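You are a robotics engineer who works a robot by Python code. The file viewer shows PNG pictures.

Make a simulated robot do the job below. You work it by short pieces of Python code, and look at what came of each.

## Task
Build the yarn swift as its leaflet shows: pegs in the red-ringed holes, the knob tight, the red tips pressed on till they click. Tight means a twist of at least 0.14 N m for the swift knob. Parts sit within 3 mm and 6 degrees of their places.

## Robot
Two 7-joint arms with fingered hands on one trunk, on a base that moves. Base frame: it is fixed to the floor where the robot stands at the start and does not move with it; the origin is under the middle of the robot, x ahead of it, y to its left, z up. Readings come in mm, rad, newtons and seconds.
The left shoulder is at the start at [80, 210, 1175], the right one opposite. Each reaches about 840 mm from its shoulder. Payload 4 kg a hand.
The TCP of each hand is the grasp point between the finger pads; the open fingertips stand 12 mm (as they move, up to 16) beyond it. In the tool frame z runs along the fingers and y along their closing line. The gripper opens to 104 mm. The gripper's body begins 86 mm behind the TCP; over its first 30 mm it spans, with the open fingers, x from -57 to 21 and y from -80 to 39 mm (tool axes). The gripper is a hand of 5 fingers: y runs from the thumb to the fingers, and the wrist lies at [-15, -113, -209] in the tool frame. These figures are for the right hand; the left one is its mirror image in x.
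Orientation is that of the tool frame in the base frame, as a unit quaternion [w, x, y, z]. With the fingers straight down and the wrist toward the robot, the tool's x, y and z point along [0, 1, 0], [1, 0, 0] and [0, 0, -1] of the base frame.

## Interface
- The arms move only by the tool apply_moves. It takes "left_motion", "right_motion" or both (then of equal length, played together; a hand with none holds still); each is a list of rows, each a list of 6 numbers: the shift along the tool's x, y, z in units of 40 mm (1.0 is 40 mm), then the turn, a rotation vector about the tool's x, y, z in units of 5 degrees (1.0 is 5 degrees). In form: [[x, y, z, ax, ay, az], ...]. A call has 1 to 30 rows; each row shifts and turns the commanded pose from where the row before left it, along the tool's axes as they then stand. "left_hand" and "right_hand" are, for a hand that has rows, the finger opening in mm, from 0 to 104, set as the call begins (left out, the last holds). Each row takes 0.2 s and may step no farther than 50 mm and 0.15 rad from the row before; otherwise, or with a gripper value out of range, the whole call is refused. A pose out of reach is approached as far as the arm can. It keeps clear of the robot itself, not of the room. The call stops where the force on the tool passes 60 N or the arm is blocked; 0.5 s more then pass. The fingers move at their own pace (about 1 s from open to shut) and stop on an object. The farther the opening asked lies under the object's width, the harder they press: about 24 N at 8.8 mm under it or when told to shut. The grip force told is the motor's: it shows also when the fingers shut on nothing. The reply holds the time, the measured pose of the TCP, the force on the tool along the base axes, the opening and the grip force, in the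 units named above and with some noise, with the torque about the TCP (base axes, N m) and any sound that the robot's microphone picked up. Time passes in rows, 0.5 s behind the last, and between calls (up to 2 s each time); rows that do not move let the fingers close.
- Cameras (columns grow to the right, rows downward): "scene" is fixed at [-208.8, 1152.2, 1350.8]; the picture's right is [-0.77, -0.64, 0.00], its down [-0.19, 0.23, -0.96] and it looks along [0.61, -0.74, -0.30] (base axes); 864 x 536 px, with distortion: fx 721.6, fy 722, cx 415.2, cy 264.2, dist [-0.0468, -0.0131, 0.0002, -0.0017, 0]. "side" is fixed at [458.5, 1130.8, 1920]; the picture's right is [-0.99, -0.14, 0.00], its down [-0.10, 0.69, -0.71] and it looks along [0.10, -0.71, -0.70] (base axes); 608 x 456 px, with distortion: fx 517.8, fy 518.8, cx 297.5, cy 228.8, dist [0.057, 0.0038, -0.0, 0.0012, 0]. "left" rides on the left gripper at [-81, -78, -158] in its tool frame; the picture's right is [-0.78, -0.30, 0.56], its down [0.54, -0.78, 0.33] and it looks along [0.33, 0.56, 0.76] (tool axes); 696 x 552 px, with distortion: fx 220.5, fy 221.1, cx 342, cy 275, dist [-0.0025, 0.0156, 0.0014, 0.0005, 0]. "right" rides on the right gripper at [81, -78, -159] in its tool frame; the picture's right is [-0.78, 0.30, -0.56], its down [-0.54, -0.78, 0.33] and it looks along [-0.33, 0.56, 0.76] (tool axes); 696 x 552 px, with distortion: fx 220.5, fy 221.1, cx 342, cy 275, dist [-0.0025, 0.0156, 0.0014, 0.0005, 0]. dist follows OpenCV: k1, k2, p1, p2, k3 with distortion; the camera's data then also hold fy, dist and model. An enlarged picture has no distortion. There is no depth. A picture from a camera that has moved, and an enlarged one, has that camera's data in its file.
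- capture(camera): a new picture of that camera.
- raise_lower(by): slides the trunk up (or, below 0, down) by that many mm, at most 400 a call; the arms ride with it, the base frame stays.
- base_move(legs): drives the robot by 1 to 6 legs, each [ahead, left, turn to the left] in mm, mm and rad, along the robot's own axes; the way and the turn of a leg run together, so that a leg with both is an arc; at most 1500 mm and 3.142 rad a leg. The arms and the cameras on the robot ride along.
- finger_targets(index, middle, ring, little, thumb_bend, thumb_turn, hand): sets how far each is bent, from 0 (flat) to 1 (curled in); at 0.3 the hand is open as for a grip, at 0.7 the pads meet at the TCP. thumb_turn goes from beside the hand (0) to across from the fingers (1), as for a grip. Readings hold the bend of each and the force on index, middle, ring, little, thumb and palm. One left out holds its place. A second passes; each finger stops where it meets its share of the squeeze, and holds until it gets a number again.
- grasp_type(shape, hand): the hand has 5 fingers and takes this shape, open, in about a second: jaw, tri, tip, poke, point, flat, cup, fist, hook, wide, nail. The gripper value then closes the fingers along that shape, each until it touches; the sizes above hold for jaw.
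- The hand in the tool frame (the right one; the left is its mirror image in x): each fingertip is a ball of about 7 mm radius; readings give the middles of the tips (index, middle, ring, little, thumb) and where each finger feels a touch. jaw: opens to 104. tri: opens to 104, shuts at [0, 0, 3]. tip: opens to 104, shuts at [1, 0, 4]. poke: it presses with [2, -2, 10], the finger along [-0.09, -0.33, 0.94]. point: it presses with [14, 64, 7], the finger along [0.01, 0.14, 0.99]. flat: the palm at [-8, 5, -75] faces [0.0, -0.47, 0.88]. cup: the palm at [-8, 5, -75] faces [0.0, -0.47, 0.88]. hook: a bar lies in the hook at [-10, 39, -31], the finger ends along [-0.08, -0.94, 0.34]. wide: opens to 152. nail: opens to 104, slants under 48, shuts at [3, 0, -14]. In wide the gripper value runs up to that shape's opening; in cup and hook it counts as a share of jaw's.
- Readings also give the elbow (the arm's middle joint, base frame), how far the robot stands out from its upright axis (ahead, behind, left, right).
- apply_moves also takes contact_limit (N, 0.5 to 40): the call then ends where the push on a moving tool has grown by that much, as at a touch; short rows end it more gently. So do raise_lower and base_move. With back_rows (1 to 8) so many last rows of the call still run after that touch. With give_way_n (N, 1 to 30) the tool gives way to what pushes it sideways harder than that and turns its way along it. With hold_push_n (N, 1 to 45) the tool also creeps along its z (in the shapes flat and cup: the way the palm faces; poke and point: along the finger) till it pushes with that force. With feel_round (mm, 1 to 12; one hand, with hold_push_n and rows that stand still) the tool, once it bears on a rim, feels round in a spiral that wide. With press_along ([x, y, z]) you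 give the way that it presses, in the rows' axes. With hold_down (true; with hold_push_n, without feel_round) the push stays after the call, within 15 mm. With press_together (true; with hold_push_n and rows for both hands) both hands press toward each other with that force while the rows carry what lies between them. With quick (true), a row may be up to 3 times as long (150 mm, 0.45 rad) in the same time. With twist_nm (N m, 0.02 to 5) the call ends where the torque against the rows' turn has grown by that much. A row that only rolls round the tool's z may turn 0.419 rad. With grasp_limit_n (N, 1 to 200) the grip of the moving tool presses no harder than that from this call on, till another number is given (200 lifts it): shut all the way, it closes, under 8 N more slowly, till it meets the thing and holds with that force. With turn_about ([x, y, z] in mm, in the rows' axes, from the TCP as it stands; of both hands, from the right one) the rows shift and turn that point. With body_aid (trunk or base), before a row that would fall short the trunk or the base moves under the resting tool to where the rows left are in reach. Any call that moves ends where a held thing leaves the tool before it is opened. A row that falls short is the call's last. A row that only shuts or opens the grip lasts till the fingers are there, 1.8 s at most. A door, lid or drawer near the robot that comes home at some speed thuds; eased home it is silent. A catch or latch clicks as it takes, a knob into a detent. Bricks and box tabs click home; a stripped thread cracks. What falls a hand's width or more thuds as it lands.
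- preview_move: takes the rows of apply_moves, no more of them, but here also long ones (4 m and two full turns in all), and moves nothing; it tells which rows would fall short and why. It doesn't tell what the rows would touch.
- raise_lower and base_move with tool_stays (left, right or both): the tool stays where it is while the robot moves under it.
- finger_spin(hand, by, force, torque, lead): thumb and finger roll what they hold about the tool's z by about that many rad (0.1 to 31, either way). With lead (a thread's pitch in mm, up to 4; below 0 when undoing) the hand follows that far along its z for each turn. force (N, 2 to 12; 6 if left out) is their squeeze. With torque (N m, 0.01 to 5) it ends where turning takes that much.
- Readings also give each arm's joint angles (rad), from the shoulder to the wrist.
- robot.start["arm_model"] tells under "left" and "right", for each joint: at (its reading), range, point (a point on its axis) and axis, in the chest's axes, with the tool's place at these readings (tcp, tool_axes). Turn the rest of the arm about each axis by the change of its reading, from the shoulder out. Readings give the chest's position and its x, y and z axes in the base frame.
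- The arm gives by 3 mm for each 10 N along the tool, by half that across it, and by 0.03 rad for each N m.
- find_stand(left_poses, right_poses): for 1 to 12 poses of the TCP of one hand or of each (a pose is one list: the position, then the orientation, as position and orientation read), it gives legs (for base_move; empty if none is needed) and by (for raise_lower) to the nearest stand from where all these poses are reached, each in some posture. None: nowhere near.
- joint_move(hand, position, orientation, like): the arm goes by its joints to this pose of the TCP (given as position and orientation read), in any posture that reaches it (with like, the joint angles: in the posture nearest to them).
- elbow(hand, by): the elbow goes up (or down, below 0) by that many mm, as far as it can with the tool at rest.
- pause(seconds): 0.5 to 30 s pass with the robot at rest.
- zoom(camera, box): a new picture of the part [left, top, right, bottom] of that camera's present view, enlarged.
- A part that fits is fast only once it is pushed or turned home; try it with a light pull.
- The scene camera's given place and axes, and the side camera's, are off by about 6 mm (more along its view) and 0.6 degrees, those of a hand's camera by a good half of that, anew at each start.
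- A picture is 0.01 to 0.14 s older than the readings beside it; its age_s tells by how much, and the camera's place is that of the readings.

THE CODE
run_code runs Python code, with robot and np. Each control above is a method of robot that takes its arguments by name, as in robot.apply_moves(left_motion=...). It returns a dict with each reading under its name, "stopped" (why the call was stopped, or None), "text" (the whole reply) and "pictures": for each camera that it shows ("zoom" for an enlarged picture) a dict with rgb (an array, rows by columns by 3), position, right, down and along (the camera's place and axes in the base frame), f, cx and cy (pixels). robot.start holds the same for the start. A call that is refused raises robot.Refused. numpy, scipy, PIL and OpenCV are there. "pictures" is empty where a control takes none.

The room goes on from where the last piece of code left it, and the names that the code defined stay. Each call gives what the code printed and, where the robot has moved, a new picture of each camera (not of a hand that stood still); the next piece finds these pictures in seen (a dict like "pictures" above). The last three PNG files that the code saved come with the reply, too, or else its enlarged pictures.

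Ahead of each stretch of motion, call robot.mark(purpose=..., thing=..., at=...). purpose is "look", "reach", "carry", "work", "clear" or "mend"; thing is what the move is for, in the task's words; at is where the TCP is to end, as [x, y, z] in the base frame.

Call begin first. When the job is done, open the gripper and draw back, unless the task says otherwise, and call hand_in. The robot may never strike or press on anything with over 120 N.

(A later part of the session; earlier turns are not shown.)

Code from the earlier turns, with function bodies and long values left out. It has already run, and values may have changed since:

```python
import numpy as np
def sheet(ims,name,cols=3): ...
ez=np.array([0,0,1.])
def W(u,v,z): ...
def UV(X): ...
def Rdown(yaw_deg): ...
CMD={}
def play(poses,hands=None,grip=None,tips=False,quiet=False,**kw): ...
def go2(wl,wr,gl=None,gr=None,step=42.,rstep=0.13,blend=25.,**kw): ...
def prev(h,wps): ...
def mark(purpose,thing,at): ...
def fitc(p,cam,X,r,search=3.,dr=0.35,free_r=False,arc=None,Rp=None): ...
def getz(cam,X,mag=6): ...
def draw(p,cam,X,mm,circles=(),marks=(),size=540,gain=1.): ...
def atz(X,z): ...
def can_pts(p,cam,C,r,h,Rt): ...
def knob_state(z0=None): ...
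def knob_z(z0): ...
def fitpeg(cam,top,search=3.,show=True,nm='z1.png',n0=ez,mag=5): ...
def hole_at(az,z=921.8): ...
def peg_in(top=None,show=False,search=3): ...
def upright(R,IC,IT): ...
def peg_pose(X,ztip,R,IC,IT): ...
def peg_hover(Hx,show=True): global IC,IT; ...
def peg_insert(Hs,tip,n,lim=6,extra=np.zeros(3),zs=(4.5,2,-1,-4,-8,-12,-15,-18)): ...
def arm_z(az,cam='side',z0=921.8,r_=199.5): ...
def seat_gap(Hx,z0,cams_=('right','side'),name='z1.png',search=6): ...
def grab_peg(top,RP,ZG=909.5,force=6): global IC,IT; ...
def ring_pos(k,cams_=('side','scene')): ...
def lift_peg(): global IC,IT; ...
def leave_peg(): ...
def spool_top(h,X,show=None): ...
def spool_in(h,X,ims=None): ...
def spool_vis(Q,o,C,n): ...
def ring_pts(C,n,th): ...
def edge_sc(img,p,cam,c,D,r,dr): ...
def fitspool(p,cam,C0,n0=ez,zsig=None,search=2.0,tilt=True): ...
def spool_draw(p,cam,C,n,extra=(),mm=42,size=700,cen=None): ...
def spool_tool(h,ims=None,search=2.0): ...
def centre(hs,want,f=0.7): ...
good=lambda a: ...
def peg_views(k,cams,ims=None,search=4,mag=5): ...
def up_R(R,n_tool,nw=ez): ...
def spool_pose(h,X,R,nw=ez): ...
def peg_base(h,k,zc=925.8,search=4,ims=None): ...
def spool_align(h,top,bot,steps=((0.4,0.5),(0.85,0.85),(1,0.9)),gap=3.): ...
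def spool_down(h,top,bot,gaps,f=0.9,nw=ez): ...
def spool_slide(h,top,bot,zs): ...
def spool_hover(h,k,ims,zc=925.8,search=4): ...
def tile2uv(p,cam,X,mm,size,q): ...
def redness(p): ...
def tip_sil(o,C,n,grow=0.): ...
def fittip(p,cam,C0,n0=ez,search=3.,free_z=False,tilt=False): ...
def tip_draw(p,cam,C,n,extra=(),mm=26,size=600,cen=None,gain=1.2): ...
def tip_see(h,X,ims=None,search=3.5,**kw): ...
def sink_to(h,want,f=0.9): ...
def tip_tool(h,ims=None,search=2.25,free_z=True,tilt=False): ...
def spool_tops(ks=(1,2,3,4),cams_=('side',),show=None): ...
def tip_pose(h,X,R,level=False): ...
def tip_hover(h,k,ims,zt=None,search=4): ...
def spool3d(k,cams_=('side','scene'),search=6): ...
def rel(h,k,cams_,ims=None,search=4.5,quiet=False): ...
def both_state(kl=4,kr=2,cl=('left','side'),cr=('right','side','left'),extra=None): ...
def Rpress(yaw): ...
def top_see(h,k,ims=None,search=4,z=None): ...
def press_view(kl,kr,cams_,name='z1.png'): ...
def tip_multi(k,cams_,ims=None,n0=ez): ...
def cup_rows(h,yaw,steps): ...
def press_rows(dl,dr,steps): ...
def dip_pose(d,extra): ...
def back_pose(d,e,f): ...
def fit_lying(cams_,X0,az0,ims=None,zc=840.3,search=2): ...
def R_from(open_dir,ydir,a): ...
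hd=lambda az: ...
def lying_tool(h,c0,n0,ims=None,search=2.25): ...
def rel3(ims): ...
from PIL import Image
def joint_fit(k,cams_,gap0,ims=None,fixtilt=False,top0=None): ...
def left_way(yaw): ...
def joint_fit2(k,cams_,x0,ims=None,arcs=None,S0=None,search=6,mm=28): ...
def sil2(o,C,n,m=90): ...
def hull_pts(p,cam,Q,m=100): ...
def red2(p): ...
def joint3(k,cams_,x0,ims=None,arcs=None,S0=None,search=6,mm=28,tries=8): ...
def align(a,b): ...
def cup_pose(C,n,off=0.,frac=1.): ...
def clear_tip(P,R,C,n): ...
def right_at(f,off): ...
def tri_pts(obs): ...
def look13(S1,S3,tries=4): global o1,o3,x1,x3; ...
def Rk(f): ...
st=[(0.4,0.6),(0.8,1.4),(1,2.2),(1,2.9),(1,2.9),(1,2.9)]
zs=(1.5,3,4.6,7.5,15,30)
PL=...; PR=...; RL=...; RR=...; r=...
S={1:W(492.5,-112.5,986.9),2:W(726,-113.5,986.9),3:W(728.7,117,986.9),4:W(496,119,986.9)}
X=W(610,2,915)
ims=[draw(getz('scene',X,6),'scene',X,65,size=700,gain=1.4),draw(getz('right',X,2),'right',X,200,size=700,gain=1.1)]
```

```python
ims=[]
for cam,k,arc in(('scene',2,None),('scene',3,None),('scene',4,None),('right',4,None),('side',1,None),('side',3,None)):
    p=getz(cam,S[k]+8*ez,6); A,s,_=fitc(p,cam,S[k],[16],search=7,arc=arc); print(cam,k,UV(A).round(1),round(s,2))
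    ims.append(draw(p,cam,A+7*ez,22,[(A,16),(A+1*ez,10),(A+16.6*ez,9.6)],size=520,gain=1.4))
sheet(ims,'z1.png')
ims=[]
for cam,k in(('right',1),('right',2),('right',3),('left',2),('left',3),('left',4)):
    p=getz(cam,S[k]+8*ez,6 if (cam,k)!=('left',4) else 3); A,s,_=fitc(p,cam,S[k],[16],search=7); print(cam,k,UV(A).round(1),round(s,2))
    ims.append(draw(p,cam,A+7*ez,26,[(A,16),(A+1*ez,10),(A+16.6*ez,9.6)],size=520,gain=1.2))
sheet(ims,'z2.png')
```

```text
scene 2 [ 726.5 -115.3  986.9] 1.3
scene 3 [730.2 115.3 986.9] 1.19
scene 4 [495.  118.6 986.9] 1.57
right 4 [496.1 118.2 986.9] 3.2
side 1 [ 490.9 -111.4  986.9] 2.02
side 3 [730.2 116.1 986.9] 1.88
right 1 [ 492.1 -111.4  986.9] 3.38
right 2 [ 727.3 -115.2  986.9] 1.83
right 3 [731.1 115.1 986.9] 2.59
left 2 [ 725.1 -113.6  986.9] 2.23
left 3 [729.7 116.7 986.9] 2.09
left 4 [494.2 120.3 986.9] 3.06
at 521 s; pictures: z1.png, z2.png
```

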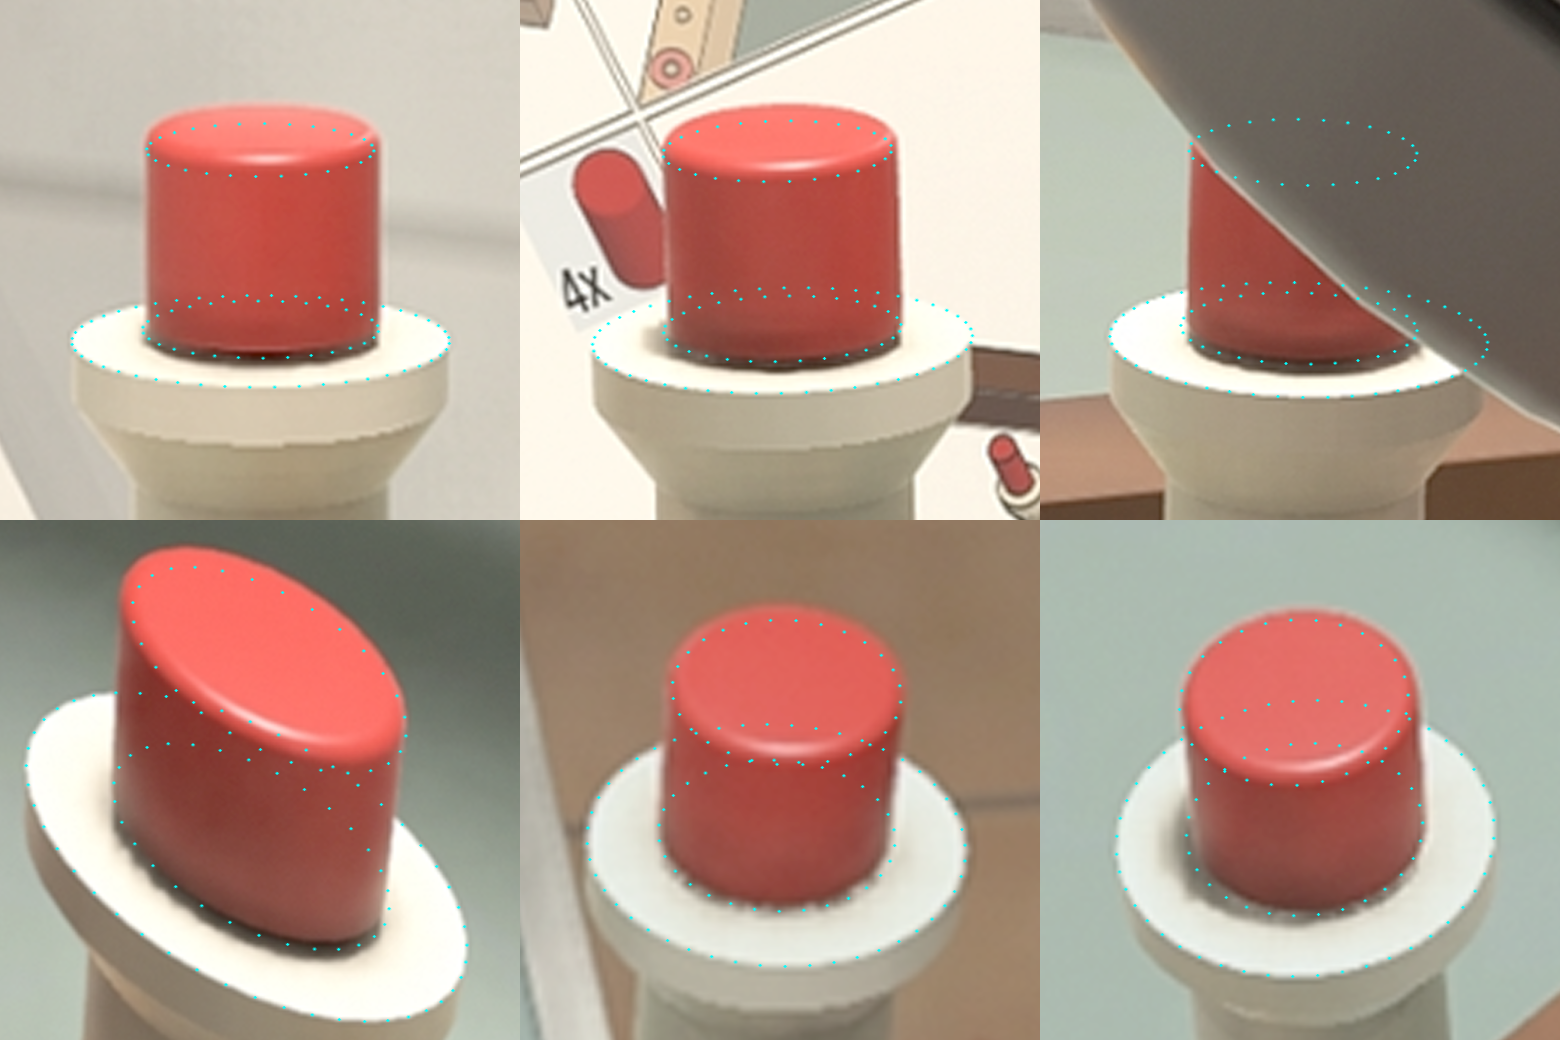

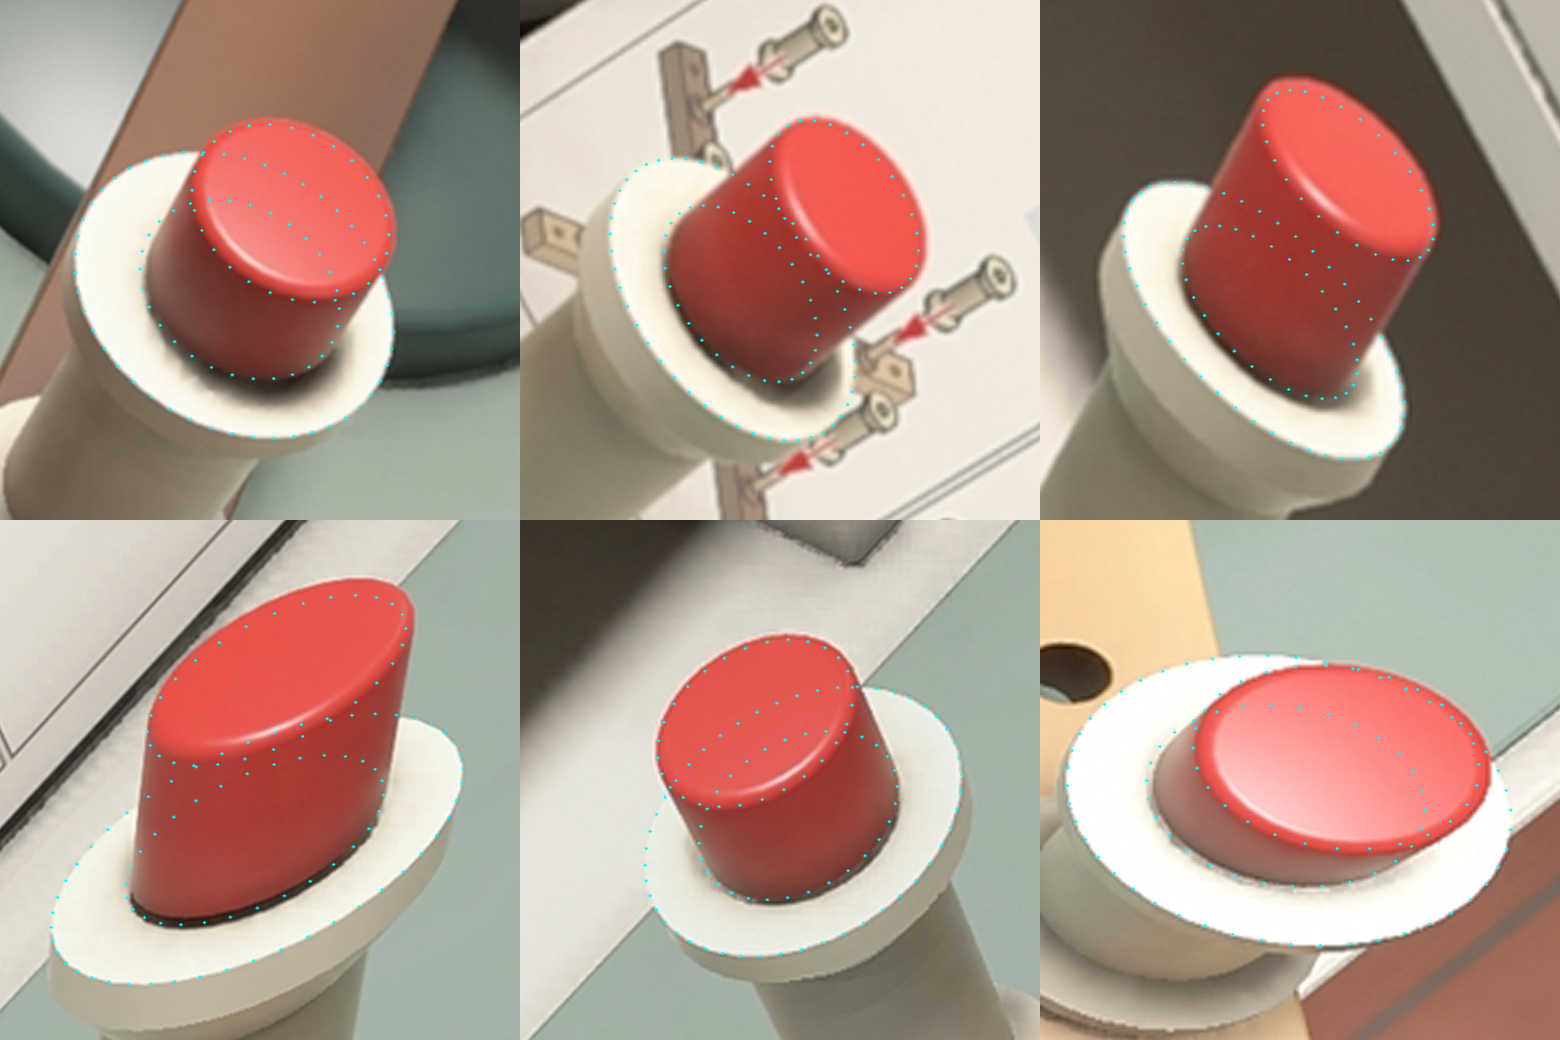

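Request:
hand_in()

```text
Handed in.
```

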